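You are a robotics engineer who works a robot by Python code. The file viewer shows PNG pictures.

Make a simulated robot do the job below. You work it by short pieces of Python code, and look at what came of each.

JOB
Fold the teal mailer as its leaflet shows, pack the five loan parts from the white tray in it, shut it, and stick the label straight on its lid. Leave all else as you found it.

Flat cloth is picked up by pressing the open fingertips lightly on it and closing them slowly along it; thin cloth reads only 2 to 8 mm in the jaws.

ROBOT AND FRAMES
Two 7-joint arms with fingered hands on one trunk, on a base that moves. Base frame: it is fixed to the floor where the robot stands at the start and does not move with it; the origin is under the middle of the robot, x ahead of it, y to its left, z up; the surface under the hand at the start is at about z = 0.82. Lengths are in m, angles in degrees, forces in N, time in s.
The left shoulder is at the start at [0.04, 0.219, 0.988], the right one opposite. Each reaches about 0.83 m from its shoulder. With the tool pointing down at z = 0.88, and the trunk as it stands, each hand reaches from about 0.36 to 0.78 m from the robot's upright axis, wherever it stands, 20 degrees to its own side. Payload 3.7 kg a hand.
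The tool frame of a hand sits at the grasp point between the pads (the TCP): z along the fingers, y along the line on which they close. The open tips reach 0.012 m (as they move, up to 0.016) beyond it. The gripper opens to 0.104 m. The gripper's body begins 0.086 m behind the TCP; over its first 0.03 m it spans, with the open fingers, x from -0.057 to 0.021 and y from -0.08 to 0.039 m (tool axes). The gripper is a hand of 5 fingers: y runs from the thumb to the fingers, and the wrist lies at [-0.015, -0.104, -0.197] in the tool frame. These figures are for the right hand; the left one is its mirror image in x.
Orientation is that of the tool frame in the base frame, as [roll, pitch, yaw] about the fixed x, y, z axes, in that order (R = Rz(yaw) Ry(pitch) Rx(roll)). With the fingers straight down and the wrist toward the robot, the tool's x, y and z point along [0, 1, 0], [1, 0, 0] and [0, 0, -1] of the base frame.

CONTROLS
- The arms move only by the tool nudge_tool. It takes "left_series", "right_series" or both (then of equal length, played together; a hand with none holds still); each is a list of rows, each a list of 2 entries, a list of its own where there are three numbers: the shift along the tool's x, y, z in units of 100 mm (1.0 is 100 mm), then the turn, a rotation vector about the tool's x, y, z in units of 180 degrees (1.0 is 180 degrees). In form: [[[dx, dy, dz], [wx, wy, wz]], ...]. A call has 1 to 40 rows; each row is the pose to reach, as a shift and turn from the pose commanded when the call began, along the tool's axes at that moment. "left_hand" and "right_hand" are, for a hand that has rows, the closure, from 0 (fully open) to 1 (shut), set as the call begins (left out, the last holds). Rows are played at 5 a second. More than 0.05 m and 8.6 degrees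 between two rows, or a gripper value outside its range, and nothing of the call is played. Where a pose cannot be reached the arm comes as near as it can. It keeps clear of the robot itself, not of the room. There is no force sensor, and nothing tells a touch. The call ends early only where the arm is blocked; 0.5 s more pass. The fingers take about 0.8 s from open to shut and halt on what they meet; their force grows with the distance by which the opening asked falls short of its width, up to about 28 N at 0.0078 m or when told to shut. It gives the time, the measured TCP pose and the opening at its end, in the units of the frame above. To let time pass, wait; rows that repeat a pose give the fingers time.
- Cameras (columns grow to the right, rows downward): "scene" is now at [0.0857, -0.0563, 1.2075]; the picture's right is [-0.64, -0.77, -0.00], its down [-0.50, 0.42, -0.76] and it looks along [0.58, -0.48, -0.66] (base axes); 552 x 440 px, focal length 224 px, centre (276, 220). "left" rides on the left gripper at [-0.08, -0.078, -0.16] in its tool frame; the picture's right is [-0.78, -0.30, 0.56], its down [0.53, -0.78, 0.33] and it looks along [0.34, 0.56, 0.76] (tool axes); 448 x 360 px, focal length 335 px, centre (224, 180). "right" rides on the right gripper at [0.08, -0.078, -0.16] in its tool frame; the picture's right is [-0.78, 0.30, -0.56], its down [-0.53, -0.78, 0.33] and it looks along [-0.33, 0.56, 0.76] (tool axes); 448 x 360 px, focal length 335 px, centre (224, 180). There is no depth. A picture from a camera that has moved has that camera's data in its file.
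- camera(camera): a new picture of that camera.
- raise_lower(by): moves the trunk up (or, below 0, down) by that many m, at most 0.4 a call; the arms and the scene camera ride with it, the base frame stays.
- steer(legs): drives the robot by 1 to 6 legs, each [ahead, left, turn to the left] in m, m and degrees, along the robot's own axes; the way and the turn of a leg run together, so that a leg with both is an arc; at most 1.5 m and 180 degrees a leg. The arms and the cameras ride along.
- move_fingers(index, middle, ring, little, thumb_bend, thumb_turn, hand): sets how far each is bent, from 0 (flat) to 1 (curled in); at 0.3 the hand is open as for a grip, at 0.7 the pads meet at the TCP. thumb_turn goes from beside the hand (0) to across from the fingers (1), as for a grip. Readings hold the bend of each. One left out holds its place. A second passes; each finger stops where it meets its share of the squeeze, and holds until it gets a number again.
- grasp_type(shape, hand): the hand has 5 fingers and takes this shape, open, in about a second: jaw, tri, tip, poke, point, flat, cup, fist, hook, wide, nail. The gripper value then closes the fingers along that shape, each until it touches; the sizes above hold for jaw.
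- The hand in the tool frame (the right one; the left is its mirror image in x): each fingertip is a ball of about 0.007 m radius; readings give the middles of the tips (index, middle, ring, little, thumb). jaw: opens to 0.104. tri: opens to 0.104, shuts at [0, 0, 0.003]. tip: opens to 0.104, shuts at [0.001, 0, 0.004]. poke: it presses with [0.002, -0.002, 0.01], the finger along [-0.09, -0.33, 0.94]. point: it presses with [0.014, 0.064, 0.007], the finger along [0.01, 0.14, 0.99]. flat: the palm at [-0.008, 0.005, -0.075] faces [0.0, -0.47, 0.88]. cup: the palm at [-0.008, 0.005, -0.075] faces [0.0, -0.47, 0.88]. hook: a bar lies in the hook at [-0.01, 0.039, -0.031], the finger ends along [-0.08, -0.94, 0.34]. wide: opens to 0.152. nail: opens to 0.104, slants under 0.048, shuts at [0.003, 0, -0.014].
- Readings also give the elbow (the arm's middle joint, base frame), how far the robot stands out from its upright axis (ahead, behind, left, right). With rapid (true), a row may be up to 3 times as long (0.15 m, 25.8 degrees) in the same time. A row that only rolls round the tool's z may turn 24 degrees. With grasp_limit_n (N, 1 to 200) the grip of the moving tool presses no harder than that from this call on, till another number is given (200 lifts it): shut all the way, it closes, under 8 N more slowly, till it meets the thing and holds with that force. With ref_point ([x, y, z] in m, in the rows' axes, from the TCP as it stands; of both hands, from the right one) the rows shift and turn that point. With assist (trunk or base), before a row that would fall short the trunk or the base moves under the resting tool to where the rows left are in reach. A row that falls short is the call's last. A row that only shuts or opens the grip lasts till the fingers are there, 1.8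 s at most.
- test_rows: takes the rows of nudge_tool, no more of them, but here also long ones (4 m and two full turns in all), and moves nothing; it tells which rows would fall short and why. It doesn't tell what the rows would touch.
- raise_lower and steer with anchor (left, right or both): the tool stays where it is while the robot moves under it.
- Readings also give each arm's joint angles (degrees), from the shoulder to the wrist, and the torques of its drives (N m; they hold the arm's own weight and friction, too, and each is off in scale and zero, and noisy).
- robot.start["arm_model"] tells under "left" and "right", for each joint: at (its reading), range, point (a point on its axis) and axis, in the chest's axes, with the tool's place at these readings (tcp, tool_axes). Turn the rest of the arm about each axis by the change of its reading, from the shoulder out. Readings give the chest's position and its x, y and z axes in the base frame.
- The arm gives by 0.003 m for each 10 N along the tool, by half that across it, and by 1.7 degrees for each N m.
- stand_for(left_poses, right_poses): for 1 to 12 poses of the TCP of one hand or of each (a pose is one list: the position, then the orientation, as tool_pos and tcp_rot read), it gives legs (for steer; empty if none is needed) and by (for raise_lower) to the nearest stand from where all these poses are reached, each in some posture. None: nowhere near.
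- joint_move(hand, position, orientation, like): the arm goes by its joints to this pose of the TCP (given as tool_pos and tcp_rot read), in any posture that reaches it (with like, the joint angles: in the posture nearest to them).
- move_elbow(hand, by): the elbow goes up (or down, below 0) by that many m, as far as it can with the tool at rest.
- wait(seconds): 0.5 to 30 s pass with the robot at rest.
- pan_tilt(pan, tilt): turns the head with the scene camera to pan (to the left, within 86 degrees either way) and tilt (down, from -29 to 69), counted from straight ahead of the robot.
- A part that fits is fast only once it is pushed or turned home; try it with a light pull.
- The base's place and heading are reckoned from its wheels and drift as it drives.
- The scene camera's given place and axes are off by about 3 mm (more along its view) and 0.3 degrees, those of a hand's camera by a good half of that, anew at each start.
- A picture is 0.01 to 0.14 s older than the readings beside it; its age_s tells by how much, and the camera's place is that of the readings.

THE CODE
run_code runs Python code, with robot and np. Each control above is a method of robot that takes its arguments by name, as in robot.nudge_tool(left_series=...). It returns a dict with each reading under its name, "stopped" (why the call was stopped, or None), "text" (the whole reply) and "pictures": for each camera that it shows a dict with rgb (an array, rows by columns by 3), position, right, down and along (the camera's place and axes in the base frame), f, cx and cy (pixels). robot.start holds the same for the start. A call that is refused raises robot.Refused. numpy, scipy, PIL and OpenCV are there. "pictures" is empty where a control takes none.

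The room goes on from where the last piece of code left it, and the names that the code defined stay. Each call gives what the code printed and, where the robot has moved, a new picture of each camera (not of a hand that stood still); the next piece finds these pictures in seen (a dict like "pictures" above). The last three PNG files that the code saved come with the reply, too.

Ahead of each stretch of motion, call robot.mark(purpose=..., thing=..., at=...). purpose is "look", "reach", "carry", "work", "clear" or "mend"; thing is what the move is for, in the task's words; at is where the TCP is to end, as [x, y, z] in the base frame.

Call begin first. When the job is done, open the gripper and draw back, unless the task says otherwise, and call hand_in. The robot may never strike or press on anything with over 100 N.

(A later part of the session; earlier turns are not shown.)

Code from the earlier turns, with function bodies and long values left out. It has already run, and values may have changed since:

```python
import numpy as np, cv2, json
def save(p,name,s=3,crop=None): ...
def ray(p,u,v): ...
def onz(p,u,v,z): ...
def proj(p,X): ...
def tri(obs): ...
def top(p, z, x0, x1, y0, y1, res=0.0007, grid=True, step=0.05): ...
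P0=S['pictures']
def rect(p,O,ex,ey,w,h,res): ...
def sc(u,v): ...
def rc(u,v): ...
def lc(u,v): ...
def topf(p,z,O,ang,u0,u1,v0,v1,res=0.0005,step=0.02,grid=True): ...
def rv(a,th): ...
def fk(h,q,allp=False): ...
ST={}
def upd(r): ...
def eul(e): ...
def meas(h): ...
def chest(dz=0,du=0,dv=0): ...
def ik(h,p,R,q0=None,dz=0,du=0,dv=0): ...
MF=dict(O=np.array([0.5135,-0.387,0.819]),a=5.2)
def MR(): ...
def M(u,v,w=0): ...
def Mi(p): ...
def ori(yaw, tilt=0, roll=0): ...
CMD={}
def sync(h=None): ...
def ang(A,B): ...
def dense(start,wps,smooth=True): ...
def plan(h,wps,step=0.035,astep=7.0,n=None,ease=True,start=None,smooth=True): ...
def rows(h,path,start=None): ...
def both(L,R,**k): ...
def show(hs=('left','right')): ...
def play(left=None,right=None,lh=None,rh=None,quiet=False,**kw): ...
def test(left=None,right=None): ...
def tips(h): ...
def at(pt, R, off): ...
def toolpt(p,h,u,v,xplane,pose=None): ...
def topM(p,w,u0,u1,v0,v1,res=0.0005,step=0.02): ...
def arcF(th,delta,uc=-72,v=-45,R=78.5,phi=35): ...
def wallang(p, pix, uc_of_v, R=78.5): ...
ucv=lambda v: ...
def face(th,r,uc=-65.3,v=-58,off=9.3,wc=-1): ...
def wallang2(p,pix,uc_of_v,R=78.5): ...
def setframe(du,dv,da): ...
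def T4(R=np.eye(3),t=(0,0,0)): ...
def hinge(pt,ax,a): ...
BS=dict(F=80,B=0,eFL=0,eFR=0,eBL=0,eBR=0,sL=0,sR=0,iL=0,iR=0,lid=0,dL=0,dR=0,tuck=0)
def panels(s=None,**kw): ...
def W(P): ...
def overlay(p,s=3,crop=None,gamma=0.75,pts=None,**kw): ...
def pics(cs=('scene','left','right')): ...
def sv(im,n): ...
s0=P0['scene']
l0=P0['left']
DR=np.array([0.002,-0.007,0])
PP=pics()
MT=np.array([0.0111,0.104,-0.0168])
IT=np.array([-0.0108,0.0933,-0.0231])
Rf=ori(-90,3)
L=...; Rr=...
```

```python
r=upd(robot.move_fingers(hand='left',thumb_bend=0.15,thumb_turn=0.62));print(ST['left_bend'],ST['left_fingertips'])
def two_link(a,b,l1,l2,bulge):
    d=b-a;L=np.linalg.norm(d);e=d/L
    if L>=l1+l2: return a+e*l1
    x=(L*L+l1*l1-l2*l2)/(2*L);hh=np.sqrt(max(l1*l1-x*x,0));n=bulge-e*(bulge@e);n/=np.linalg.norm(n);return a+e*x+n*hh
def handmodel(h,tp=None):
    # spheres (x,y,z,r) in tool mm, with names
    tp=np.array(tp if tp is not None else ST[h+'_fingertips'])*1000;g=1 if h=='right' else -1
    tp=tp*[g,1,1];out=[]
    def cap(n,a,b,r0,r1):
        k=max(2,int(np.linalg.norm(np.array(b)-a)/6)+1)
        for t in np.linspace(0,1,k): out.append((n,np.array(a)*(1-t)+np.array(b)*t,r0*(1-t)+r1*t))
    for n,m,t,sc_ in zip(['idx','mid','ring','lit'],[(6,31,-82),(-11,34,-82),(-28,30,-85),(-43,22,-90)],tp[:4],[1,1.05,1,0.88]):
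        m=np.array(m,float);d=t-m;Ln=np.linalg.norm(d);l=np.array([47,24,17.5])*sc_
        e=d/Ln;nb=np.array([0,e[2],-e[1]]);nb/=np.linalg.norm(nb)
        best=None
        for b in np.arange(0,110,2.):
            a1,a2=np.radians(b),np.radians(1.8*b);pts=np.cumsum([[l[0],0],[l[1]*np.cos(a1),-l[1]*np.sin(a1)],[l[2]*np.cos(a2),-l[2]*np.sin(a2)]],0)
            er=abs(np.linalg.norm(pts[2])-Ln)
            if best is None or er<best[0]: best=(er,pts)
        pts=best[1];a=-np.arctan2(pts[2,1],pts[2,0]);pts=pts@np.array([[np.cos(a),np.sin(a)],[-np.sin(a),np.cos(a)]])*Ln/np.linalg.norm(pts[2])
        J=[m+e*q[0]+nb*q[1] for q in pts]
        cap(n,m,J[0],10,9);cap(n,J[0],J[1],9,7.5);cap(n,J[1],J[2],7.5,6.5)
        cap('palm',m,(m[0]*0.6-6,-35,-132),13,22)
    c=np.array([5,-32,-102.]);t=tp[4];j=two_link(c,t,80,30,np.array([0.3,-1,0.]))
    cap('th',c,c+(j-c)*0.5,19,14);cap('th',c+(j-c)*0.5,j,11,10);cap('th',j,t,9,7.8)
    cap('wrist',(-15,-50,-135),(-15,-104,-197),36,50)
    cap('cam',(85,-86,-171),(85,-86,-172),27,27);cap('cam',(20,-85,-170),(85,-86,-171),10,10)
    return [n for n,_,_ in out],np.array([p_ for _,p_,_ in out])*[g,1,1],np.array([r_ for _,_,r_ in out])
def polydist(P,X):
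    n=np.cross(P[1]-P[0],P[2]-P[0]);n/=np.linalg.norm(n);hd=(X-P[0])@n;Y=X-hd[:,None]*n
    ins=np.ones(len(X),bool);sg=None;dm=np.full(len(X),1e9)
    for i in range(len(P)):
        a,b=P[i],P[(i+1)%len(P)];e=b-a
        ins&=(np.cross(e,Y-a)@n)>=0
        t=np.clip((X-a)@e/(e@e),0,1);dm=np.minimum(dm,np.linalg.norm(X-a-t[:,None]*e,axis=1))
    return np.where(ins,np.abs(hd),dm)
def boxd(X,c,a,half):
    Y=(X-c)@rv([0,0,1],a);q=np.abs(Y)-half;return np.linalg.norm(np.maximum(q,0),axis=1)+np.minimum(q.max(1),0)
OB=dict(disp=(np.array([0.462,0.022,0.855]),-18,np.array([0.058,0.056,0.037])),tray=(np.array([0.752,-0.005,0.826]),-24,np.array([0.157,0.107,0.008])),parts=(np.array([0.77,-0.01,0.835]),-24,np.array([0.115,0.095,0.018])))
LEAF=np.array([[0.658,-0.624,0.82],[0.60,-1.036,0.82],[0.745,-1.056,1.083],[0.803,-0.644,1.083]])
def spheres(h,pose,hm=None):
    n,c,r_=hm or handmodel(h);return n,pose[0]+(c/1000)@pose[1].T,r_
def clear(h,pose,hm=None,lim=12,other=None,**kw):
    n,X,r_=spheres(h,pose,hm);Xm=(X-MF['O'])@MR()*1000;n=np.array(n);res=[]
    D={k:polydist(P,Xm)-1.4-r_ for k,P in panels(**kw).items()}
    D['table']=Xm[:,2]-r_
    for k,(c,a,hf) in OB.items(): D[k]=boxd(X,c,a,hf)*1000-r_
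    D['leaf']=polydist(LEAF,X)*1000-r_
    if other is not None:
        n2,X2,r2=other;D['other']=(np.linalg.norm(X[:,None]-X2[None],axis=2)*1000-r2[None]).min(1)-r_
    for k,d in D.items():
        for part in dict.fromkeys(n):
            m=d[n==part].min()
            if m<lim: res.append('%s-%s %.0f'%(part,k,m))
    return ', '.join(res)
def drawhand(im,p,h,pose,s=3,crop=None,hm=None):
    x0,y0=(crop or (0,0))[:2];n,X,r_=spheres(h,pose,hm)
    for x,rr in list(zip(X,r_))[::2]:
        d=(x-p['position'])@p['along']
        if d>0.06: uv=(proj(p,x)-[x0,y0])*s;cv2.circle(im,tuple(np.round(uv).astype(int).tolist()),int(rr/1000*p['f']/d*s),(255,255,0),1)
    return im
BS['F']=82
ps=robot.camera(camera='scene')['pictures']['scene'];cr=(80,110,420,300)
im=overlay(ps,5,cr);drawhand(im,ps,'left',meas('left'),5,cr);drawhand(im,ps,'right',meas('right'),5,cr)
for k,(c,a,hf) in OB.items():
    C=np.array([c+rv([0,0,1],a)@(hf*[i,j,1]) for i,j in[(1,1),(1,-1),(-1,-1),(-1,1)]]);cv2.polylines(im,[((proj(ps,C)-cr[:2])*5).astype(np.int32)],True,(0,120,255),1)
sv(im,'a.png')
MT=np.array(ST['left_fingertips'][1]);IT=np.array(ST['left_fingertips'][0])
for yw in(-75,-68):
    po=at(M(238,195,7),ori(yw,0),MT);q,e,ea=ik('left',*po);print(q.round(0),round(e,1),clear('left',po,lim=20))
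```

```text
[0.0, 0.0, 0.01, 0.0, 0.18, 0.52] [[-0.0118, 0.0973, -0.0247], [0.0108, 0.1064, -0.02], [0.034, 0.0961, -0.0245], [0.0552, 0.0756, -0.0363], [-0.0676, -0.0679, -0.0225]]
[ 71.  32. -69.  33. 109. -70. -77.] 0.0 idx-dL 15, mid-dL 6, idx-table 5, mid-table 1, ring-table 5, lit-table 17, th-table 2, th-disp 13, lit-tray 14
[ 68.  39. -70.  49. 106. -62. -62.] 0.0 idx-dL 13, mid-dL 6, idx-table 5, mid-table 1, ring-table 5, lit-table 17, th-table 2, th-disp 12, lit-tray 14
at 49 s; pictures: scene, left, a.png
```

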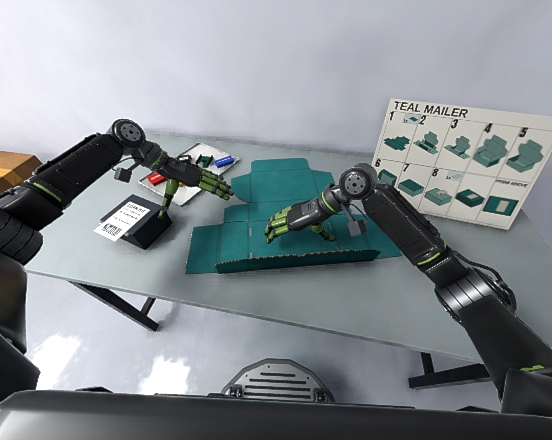

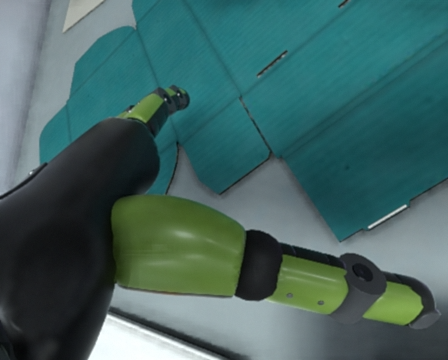

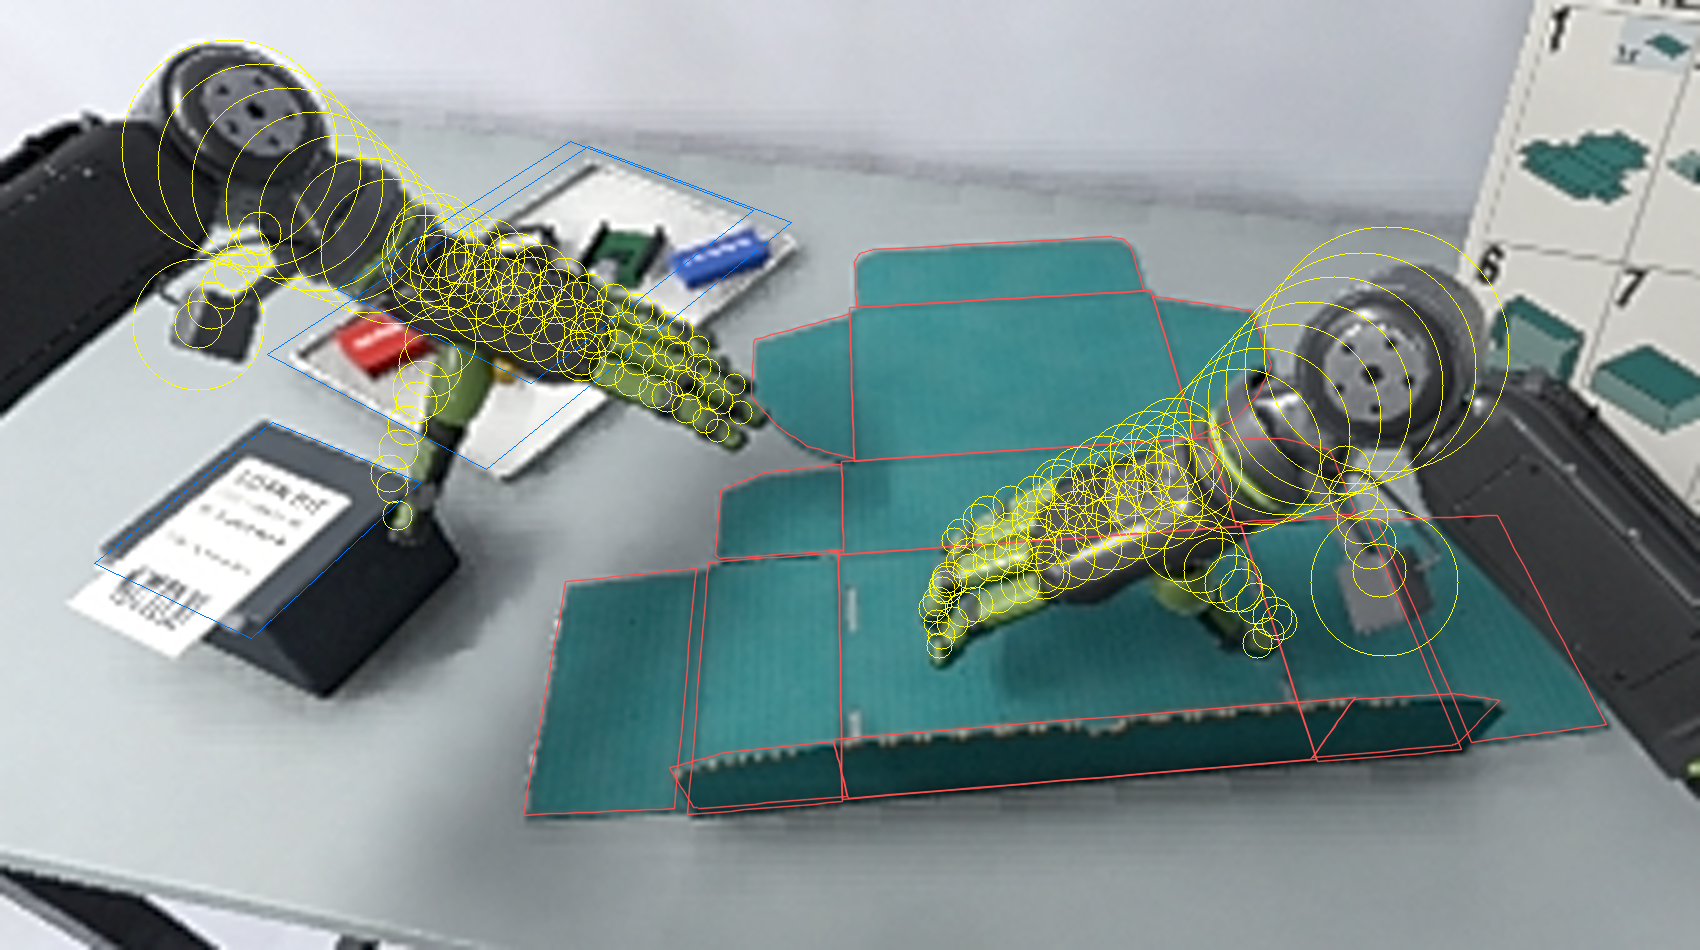

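```python
r=upd(robot.move_fingers(hand='left',thumb_turn=0.38));print(ST['left_bend'],ST['left_fingertips'])
Rf=ori(-73,0)
po=at(M(240,195,6.5),Rf,MT);print(clear('left',po,lim=20))
L,Rr=both([at(M(200,185,55),ori(-80),MT),at(M(240,196,25),Rf,MT),at(M(240,195,5.0),Rf,MT)],[(M(-28,-15,8),ori(85,0)),(M(-28,-15,-9),ori(85,0))],step=0.018)
for po in L[::2]: print(clear('left',po,lim=10))
test(L,Rr)
```

```text
[0.0, 0.0, 0.01, 0.0, 0.21, 0.42] [[-0.0118, 0.0973, -0.0247], [0.0108, 0.1064, -0.02], [0.034, 0.0961, -0.0245], [0.0552, 0.0756, -0.0363], [-0.0856, -0.0622, -0.0395]]
idx-dL 14, mid-dL 6, idx-table 5, mid-table -0, ring-table 4, lit-table 16, th-table 18, th-disp 10, lit-tray 13


th-disp 2
th-disp 9
every row is in reach
left fingertips at the last pose, as now bent (base frame): [[0.65, -0.168, 0.83], [0.675, -0.166, 0.825], [0.69, -0.147, 0.829], [0.698, -0.118, 0.841], [0.509, -0.067, 0.844]]
right fingertips at the last pose, as now bent (base frame): [[0.44, -0.346, 0.826], [0.457, -0.344, 0.825], [0.474, -0.342, 0.828], [0.493, -0.345, 0.849], [0.468, -0.51, 0.826]]
at 50 s; pictures: scene
```

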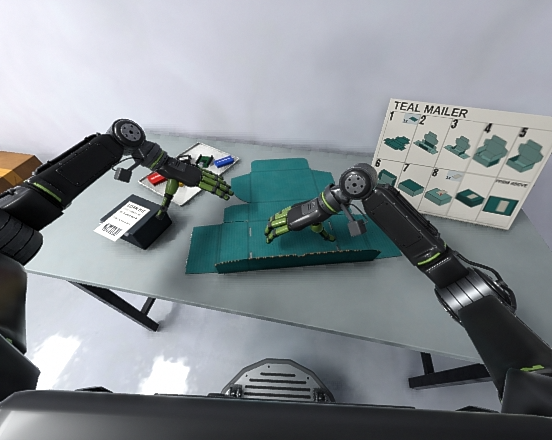

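```python
Rf=ori(-75,0)
L,Rr=both([at(M(195,168,58),ori(-82),MT),at(M(240,187,27),Rf,MT),at(M(242,193,5.5),Rf,MT)],[(M(-28,-15,8),ori(85,0)),(M(-28,-15,-9),ori(85,0))],step=0.018)
for po in L: print(clear('left',po,lim=14))
test(L,Rr)
r=play(L,Rr);print(tips('left').round(1),tips('right').round(1),ST['right_fingertips'])
PP=pics()
sv(overlay(PP['scene'],6,(140,110,420,300)),'a.png');sv(overlay(PP['left']),'c.png')
```

```text
mid-dL 10, mid-table 11, th-disp 13
idx-dL 11, mid-dL 4, idx-table 4, mid-table -1, ring-table 3, th-disp 11, lit-tray 13
every row is in reach
left fingertips at the last pose, as now bent (base frame): [[0.652, -0.169, 0.831], [0.677, -0.167, 0.826], [0.692, -0.149, 0.83], [0.702, -0.121, 0.842], [0.515, -0.062, 0.845]]
right fingertips at the last pose, as now bent (base frame): [[0.44, -0.346, 0.826], [0.457, -0.344, 0.825], [0.474, -0.342, 0.828], [0.493, -0.345, 0.849], [0.468, -0.51, 0.826]]
left M [204.1 292.3 -15.2] err [ 0.1 -0.7 -0.7] aerr 0.5 gap 0.1595 q [71.6, 28.1, -66.2, 26.3, 106.6, -72.7, -80.2] tq [14.87, 2.41, 4.55, 3.48, 0.69, 0.17, -0.17]
right M [-27.2 -12.   -4.6] err [0.8 3.  4.4] aerr 0.4 gap 0.1519 q [43.2, 25.8, -45.6, 95.9, 74.8, -81.5, -43.8] tq [10.41, 1.12, 3.52, 1.86, 0.04, 0.24, -0.05]
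[[217.3 195.2   9.9]
 [241.9 191.3   6.1]
 [261.3 207.9   9.5]
 [276.7 233.2  21.2]
 [105.7 331.   24.4]] [[-26.5  71.5  11.5]
 [ -8.1  70.3  10.5]
 [  8.   67.7  13.6]
 [ 25.9  61.3  34. ]
 [-34.  -96.    9.7]] [[0.0066, 0.0833, -0.0155], [-0.0119, 0.0837, -0.0145], [-0.0281, 0.0826, -0.0176], [-0.0465, 0.0779, -0.0381], [-0.0006, -0.0842, -0.0149]]
at 52 s; pictures: scene, right, left, a.png, c.png
```

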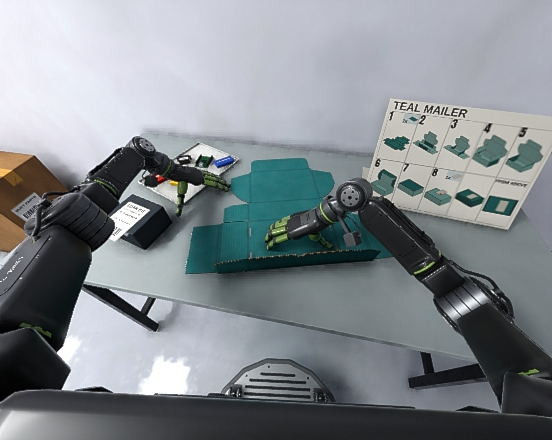

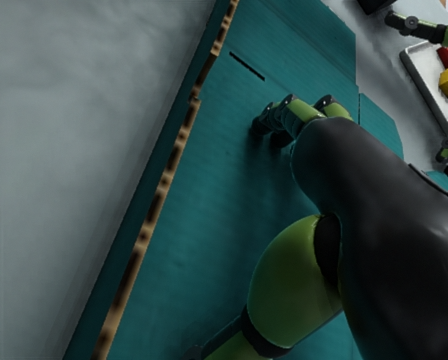

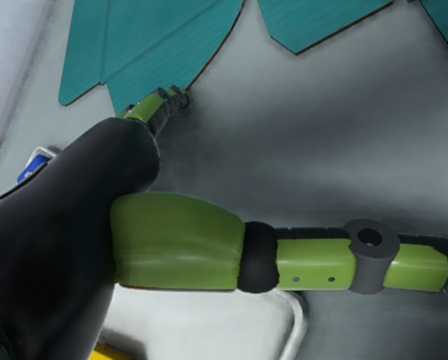

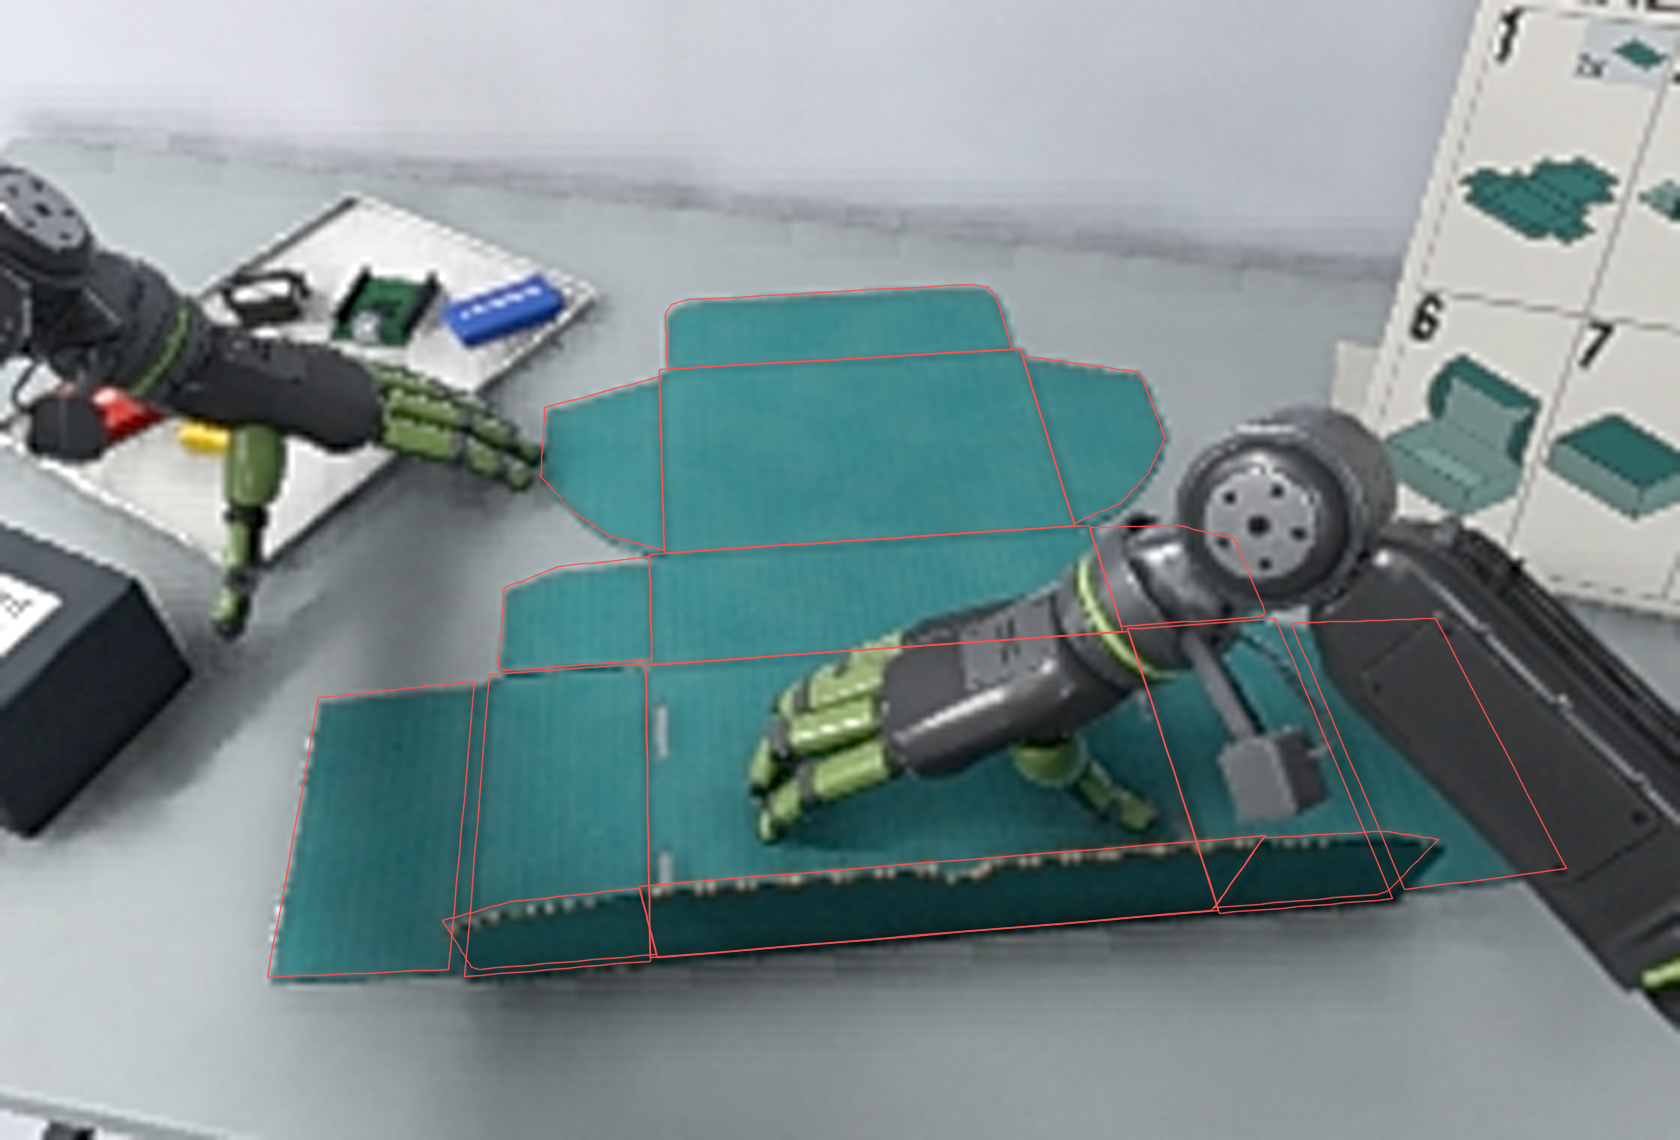

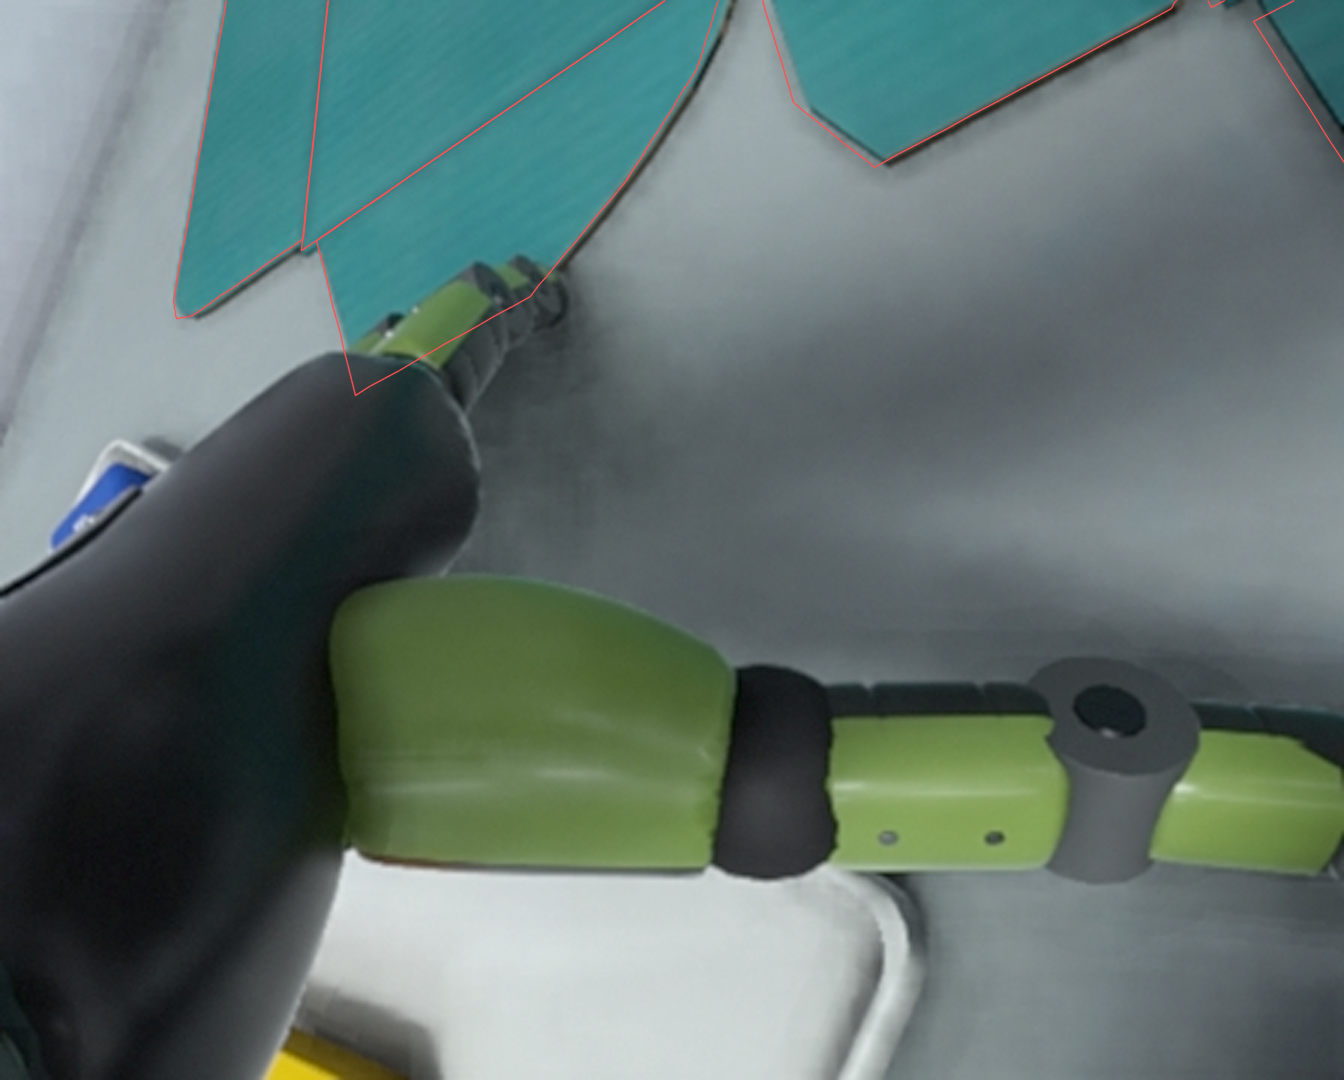

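```python
def arcD(th,d,u=242,vc=113,R=69.5):
    t=np.radians(th);return M(u,vc+(R-d)*np.cos(t)+5.3,2.7+(R-d)*np.sin(t)+3.3)
pb=plan('left',[at(M(242,184,4.5),Rf,MT)],step=0.003,ease=False)
pc=[at(arcD(th,d),Rf,MT) for th,d in[(1,4.6),(3,5.2),(6,5.8),(9,6.3),(13,6.8),(17,7.2),(22,7.5),(27,7.7),(32,7.8)]]
Rp=plan('right',[(CMD['right'][0]+[0,0,-0.003],CMD['right'][1])],n=2)
robot.mark(purpose="work",thing="lid flap of the teal mailer",at=pc[-1][0].tolist())
r=play(pb+pc,Rp);print(tips('left').round(1),ST['left_fingertips'])
PP=pics()
sv(overlay(PP['scene'],6,(140,110,420,300),dL=30),'a.png');sv(overlay(PP['left'],dL=30),'c.png')
```

```text
left M [203.9 269.8  19.3] err [-0.2 -0.8  0.6] aerr 0.2 gap 0.1595 q [74.1, 30.9, -70.0, 36.3, 107.3, -71.2, -71.3] tq [15.63, 2.4, 5.73, 2.78, 0.75, 0.16, -0.19]
right M [-27.3 -12.5  -4.8] err [0.7 2.5 7.2] aerr 0.8 gap 0.1521 q [42.8, 25.8, -45.5, 95.9, 74.7, -80.9, -43.8] tq [9.03, 1.35, 1.65, 1.19, -0.68, -0.51, -0.18]
[[217.5 172.6  43.7]
 [241.7 169.8  37.1]
 [261.4 185.6  43.5]
 [276.7 210.8  55.3]
 [105.2 307.8  59. ]] [[-0.0118, 0.0973, -0.0247], [0.0109, 0.1063, -0.0182], [0.034, 0.0961, -0.0245], [0.0552, 0.0756, -0.0363], [-0.0856, -0.0622, -0.0395]]
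at 55 s; pictures: scene, left, a.png, c.png
```

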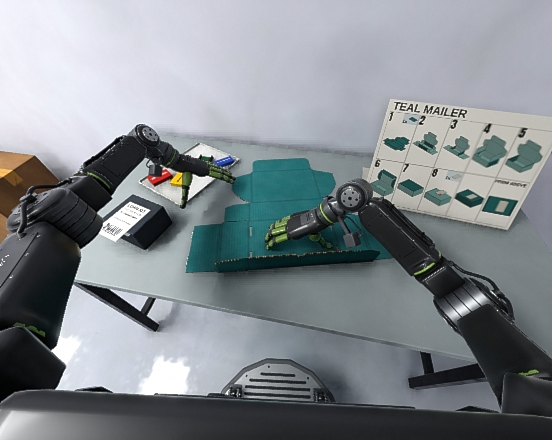

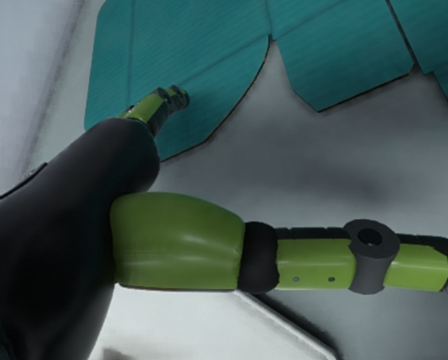

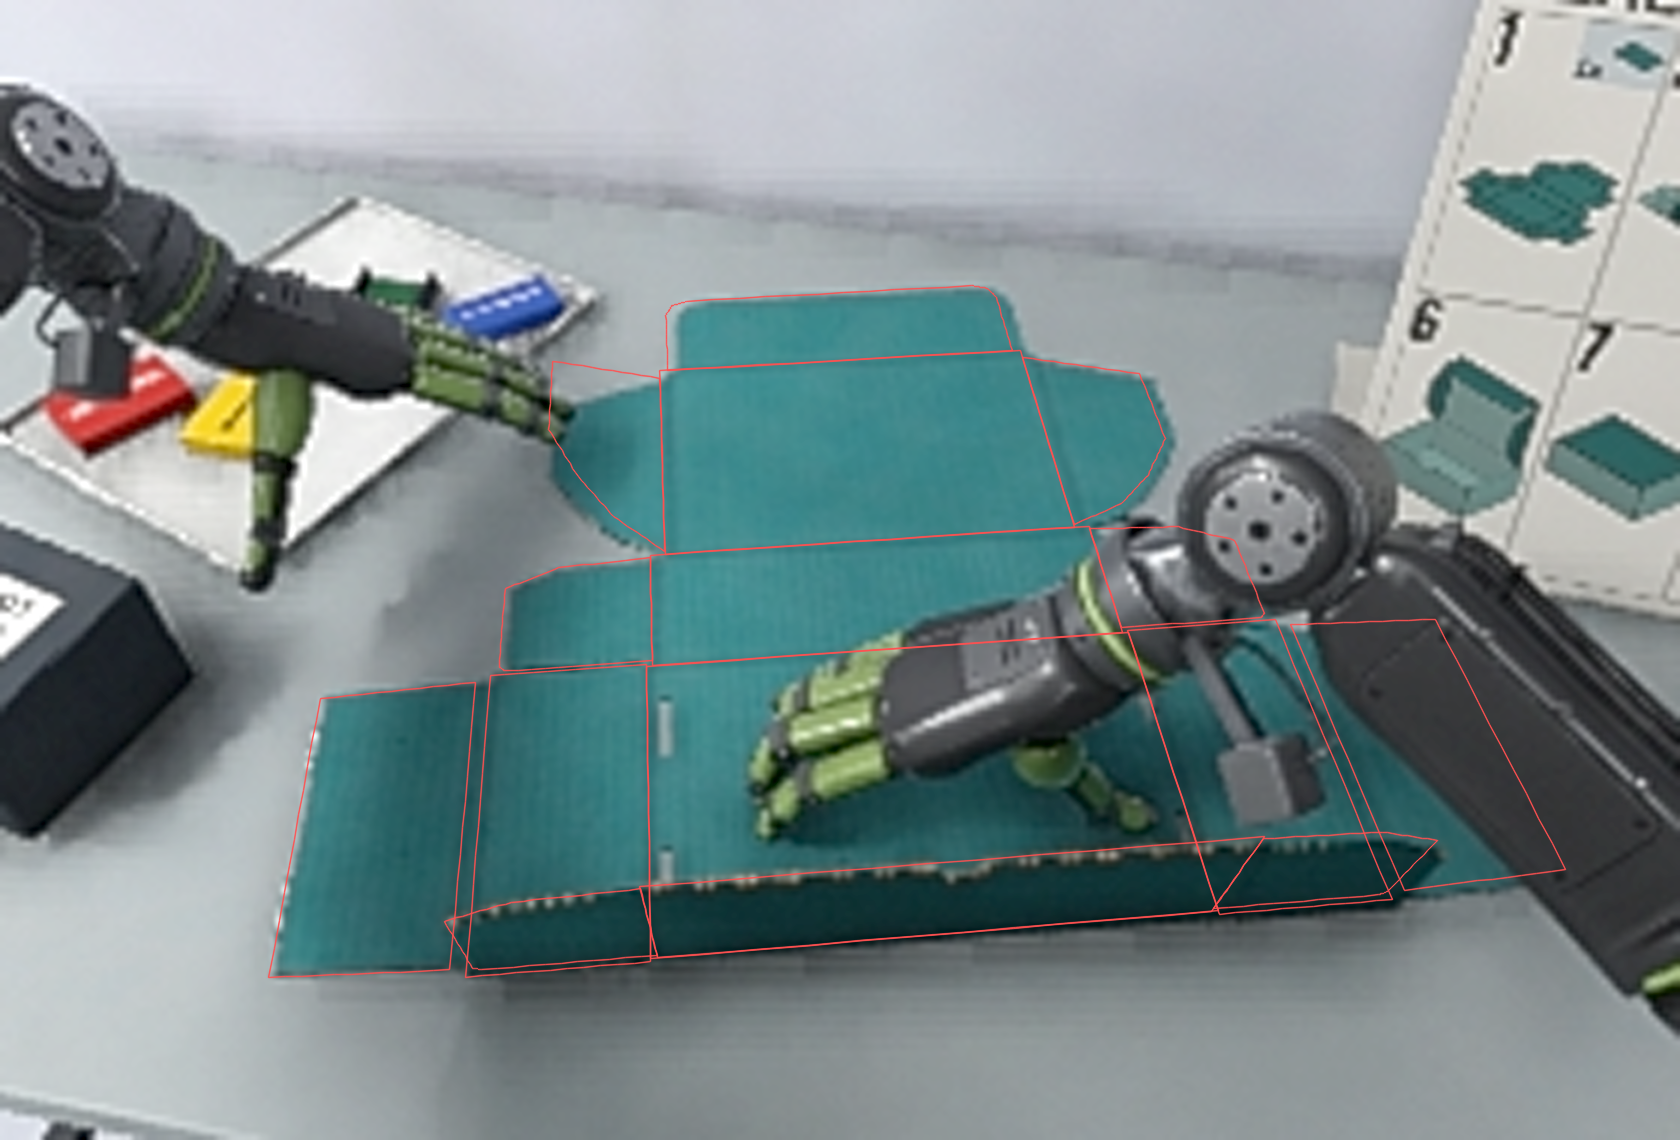

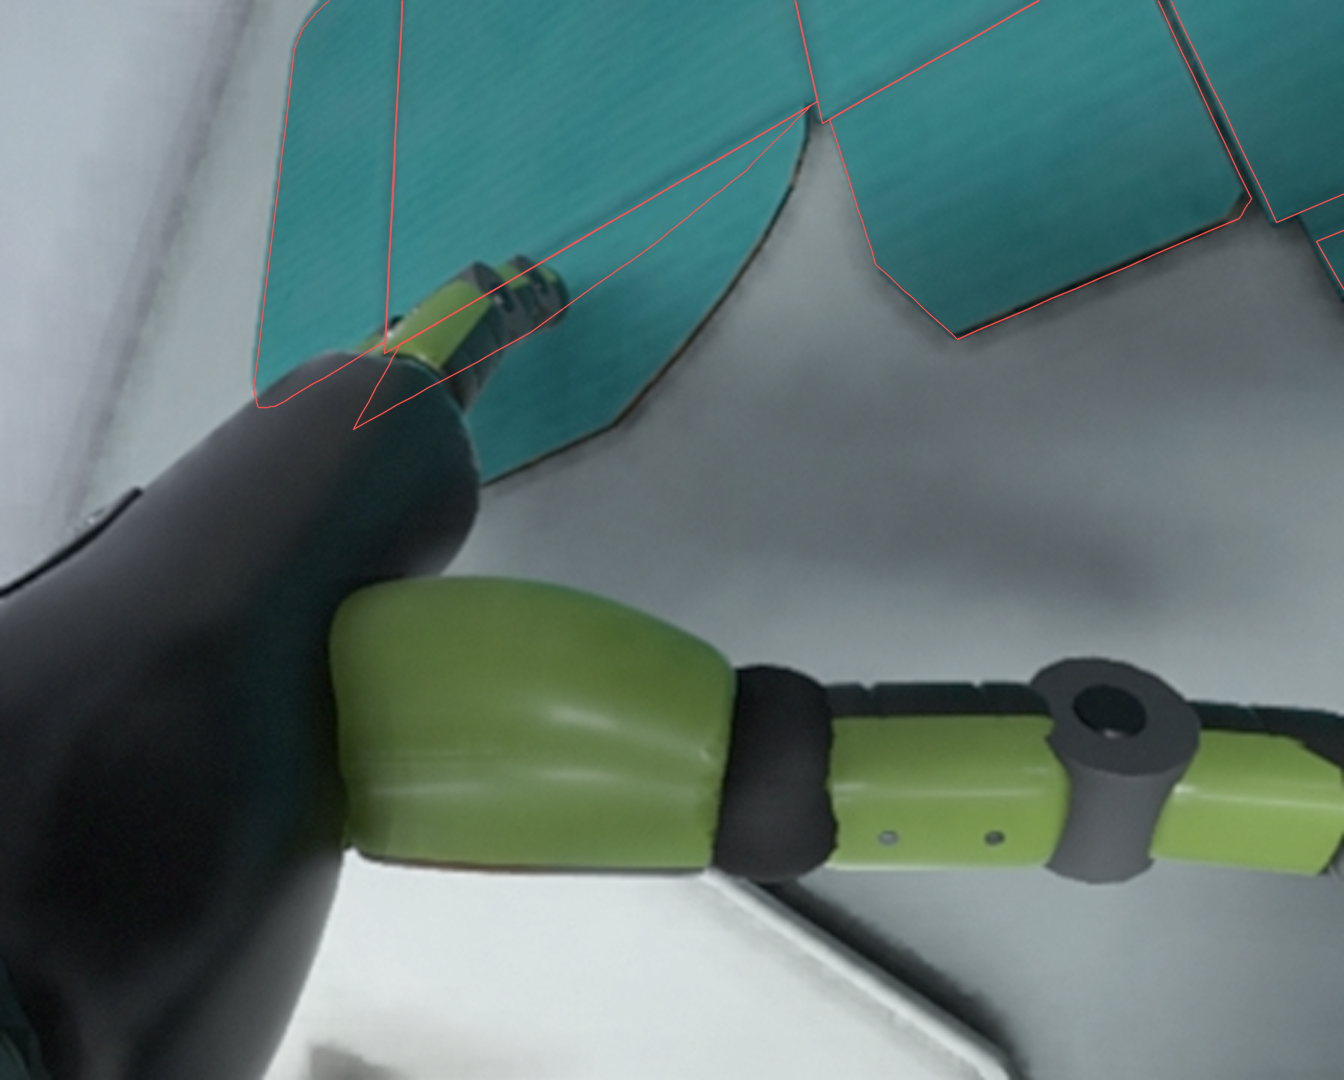

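```python
setframe(0,-0.4,-0.9)
Rf=ori(-75,0)
robot.mark(purpose="mend",thing="lid flap of the teal mailer",at=at(M(242,193,1.5),Rf,MT)[0].tolist())
L=plan('left',[at(M(242,190,20),Rf,MT),at(M(242,193,1.5),Rf,MT)],step=0.009)
Rp=plan('right',[(CMD['right'][0]+[0,0,-0.002],CMD['right'][1])],n=2)
r=play(L,Rp);print(tips('left').round(1),ST['left_fingertips'])
PP=pics()
sv(overlay(PP['scene'],6,(140,110,420,300)),'a.png');sv(overlay(PP['left'],6,(50,0,280,160)),'c.png')
```

```text
left M [204.7 292.4 -17.3] err [ 0.7 -0.6  1.2] aerr 0.7 gap 0.1595 q [73.2, 23.8, -67.3, 17.2, 108.5, -73.9, -85.6] tq [13.83, 1.45, 3.51, 3.72, 0.52, 0.11, -0.18]
right M [-26.6 -12.3  -5. ] err [1.2 2.7 9. ] aerr 1.0 gap 0.1521 q [42.8, 25.8, -45.5, 95.7, 74.7, -80.7, -44.1] tq [7.47, 1.91, 0.69, 0.04, -0.89, -0.93, -0.2]
[[217.9 195.6   8.4]
 [242.1 190.6   5.5]
 [261.9 208.3   8.2]
 [277.2 233.7  19.8]
 [106.  331.3  21.5]] [[-0.0118, 0.0973, -0.0247], [0.0103, 0.1082, -0.0217], [0.034, 0.0961, -0.0245], [0.0552, 0.0756, -0.0363], [-0.0856, -0.0622, -0.0395]]
at 56 s; pictures: scene, left, a.png, c.png
```

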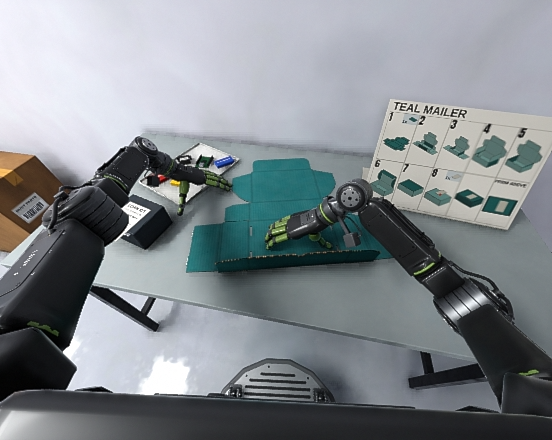

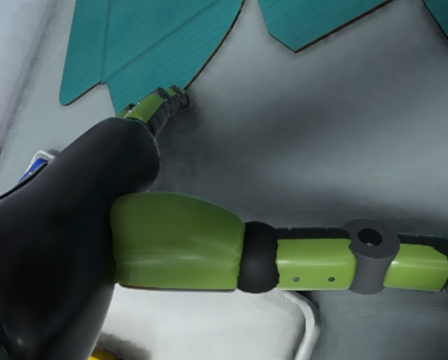

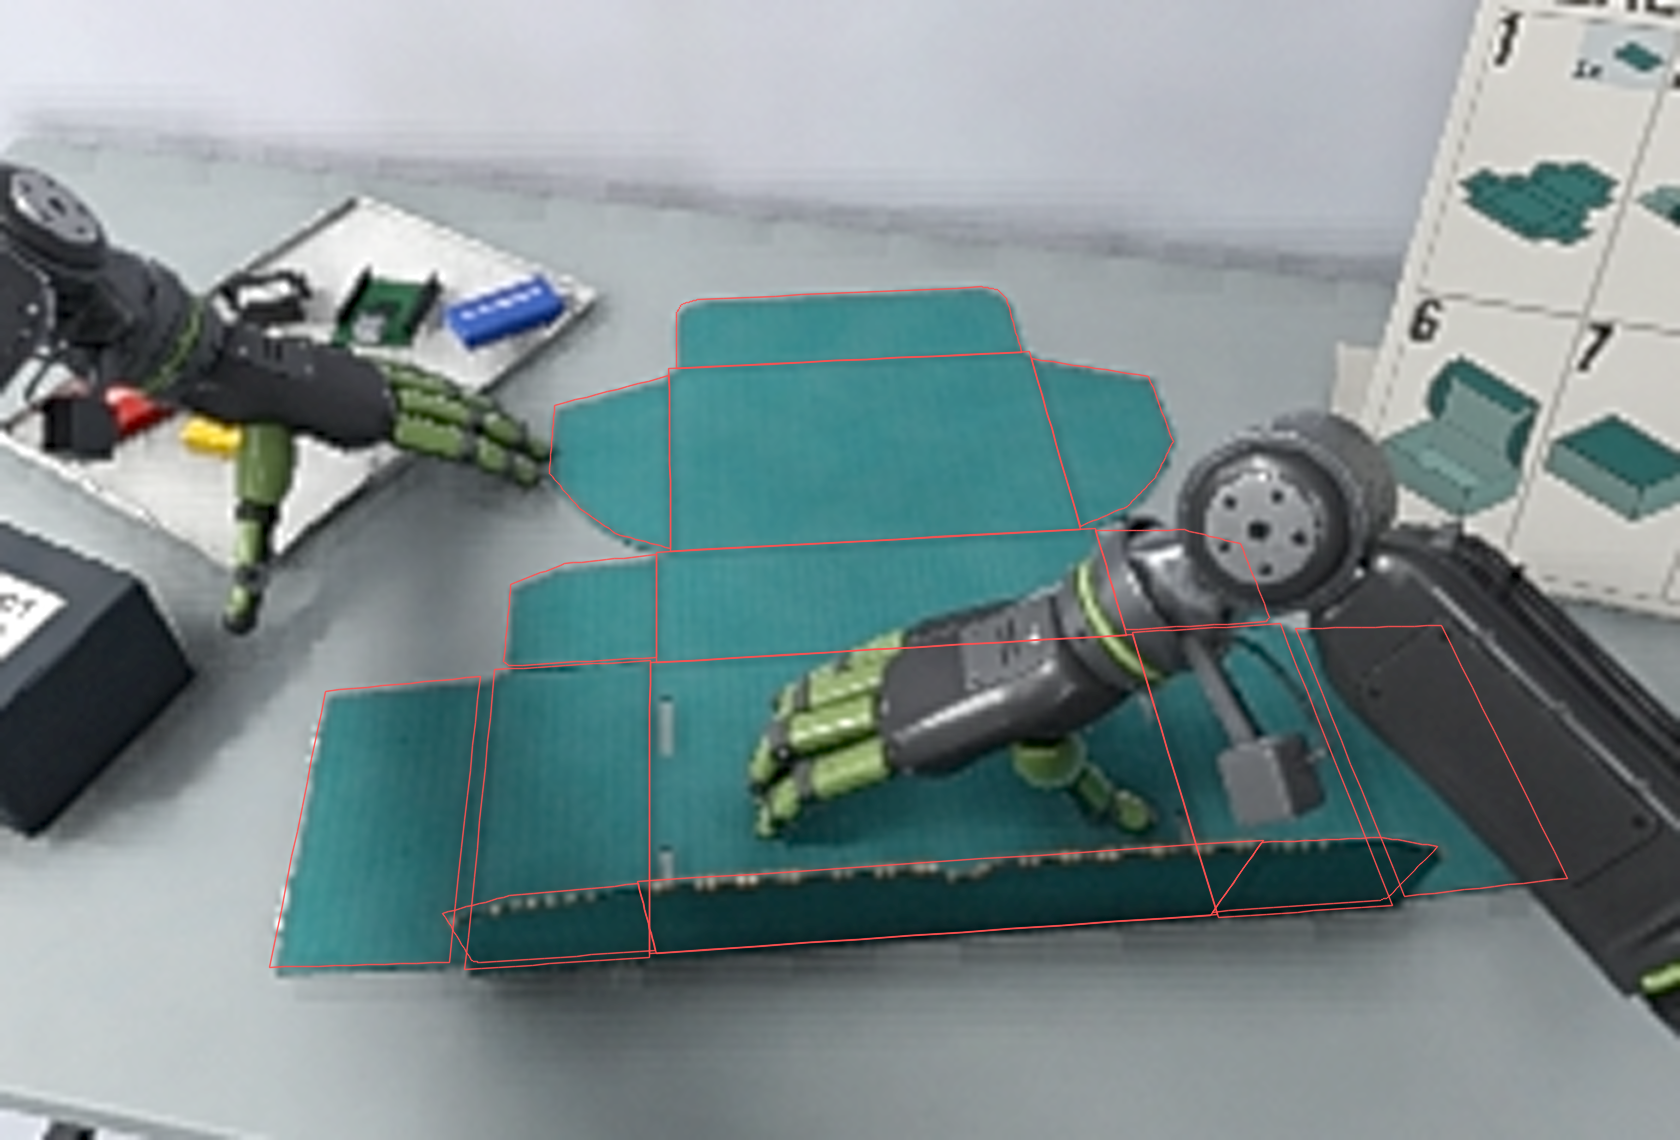

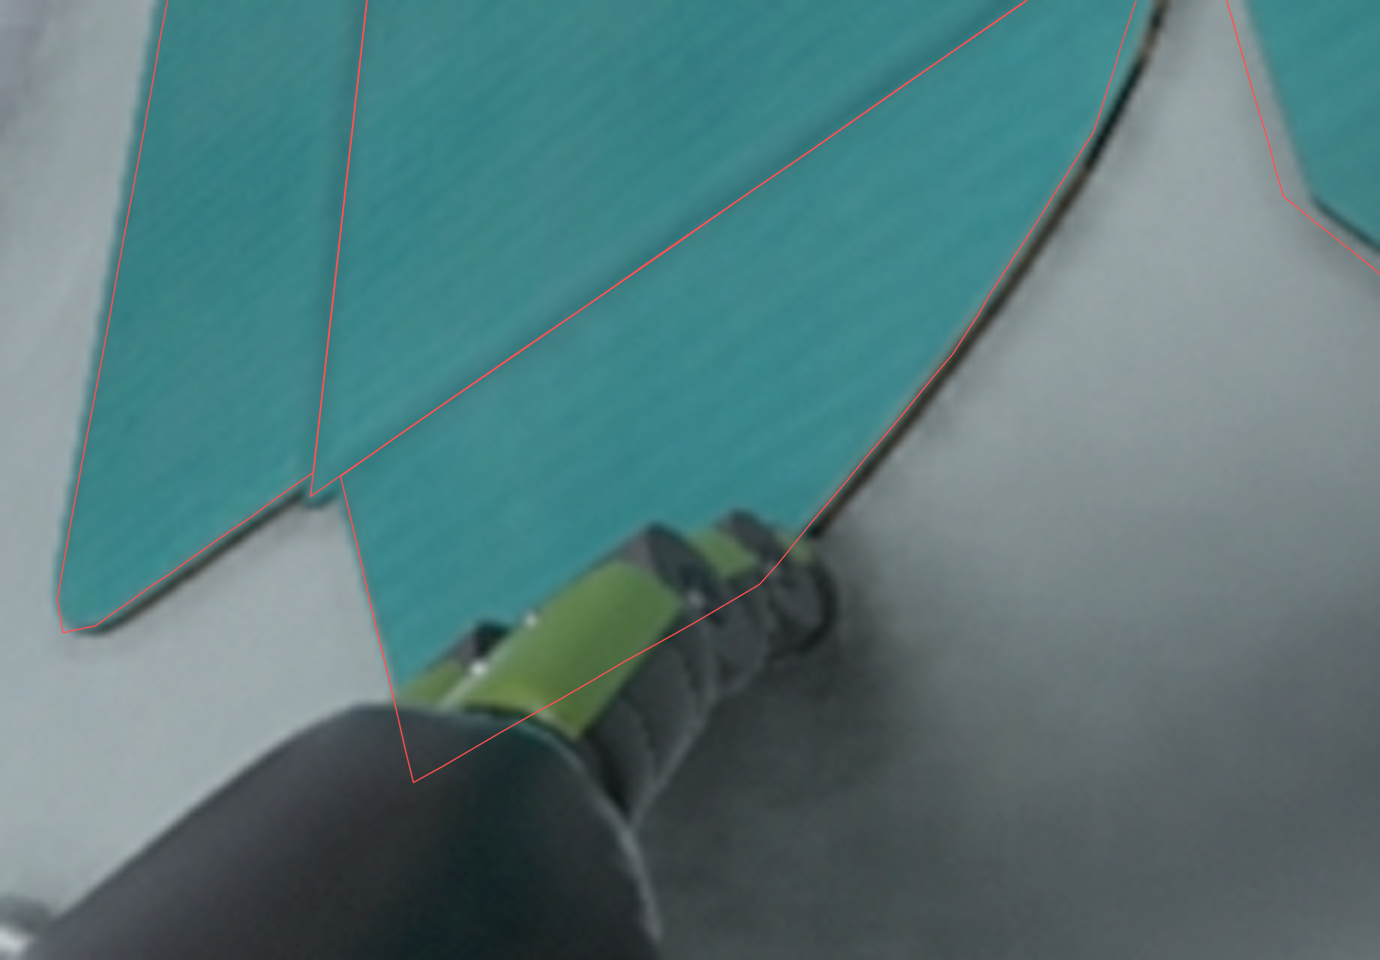

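```python
setframe(0,-0.8,0)
Ra=ori(-75,-22);Rb=ori(-75,-2)
pa=plan('left',[at(M(242,192,3.2),Ra,MT)],astep=7)
pb=plan('left',[at(M(242,182.5,3.2),Ra,MT)],step=0.0035,ease=False,start=pa[-1])
pr_=[at(M(242,182.5-0.3*i,3.2+0.3*i),ori(-75,-22+5*(i+1)),MT) for i in range(4)]
def arcD(th,d,u=242,vc=113,R=69.5):
    t=np.radians(th);return M(u,vc+(R-d)*np.cos(t)+6.2,2.7+(R-d)*np.sin(t)+1.0)
pc=[at(arcD(th,d),Rb,MT) for th,d in[(4,7.2),(8,7.6),(13,8),(19,8.3),(25,8.5),(32,8.5)]]
path=pa+pb+pr_+pc
for po in path[::3]: print(clear('left',po,lim=6,dL=0))
test(path)
robot.mark(purpose="work",thing="lid flap of the teal mailer",at=pc[-1][0].tolist())
r=play(path);print(tips('left').round(1),ST['left_fingertips'])
PP=pics()
sv(overlay(PP['scene'],6,(140,110,420,300),dL=30),'a.png');sv(overlay(PP['left'],dL=30),'c.png')
```

```text
mid-dL 0, idx-table 1, mid-table -3, ring-table 1
mid-dL 0, idx-table 4, mid-table -2, ring-table 5
idx-dL 3, mid-dL -5, idx-table 4, mid-table -2, ring-table 5
idx-dL 3, mid-dL -4, idx-table 3, mid-table -1, ring-table 3
mid-dL 5

every row is in reach
left fingertips at the last pose, as now bent (base frame): [[0.661, -0.195, 0.862], [0.686, -0.196, 0.858], [0.701, -0.176, 0.861], [0.712, -0.147, 0.874], [0.525, -0.086, 0.881]]
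left M [204.  271.3  20.6] err [ 0.1 -0.2  0.8] aerr 0.2 gap 0.1595 q [75.8, 28.0, -71.6, 31.9, 106.8, -72.6, -72.6] tq [15.6, 1.53, 5.42, 2.7, 0.77, 0.15, -0.19]
[[217.9 173.4  41.7]
 [242.3 171.4  36.2]
 [261.8 186.4  41.5]
 [277.2 211.2  54. ]
 [105.7 308.   62.5]] [[-0.0118, 0.0973, -0.0247], [0.0113, 0.1058, -0.0195], [0.034, 0.0961, -0.0245], [0.0552, 0.0756, -0.0363], [-0.0856, -0.0622, -0.0395]]
at 60 s; pictures: scene, left, a.png, c.png
```

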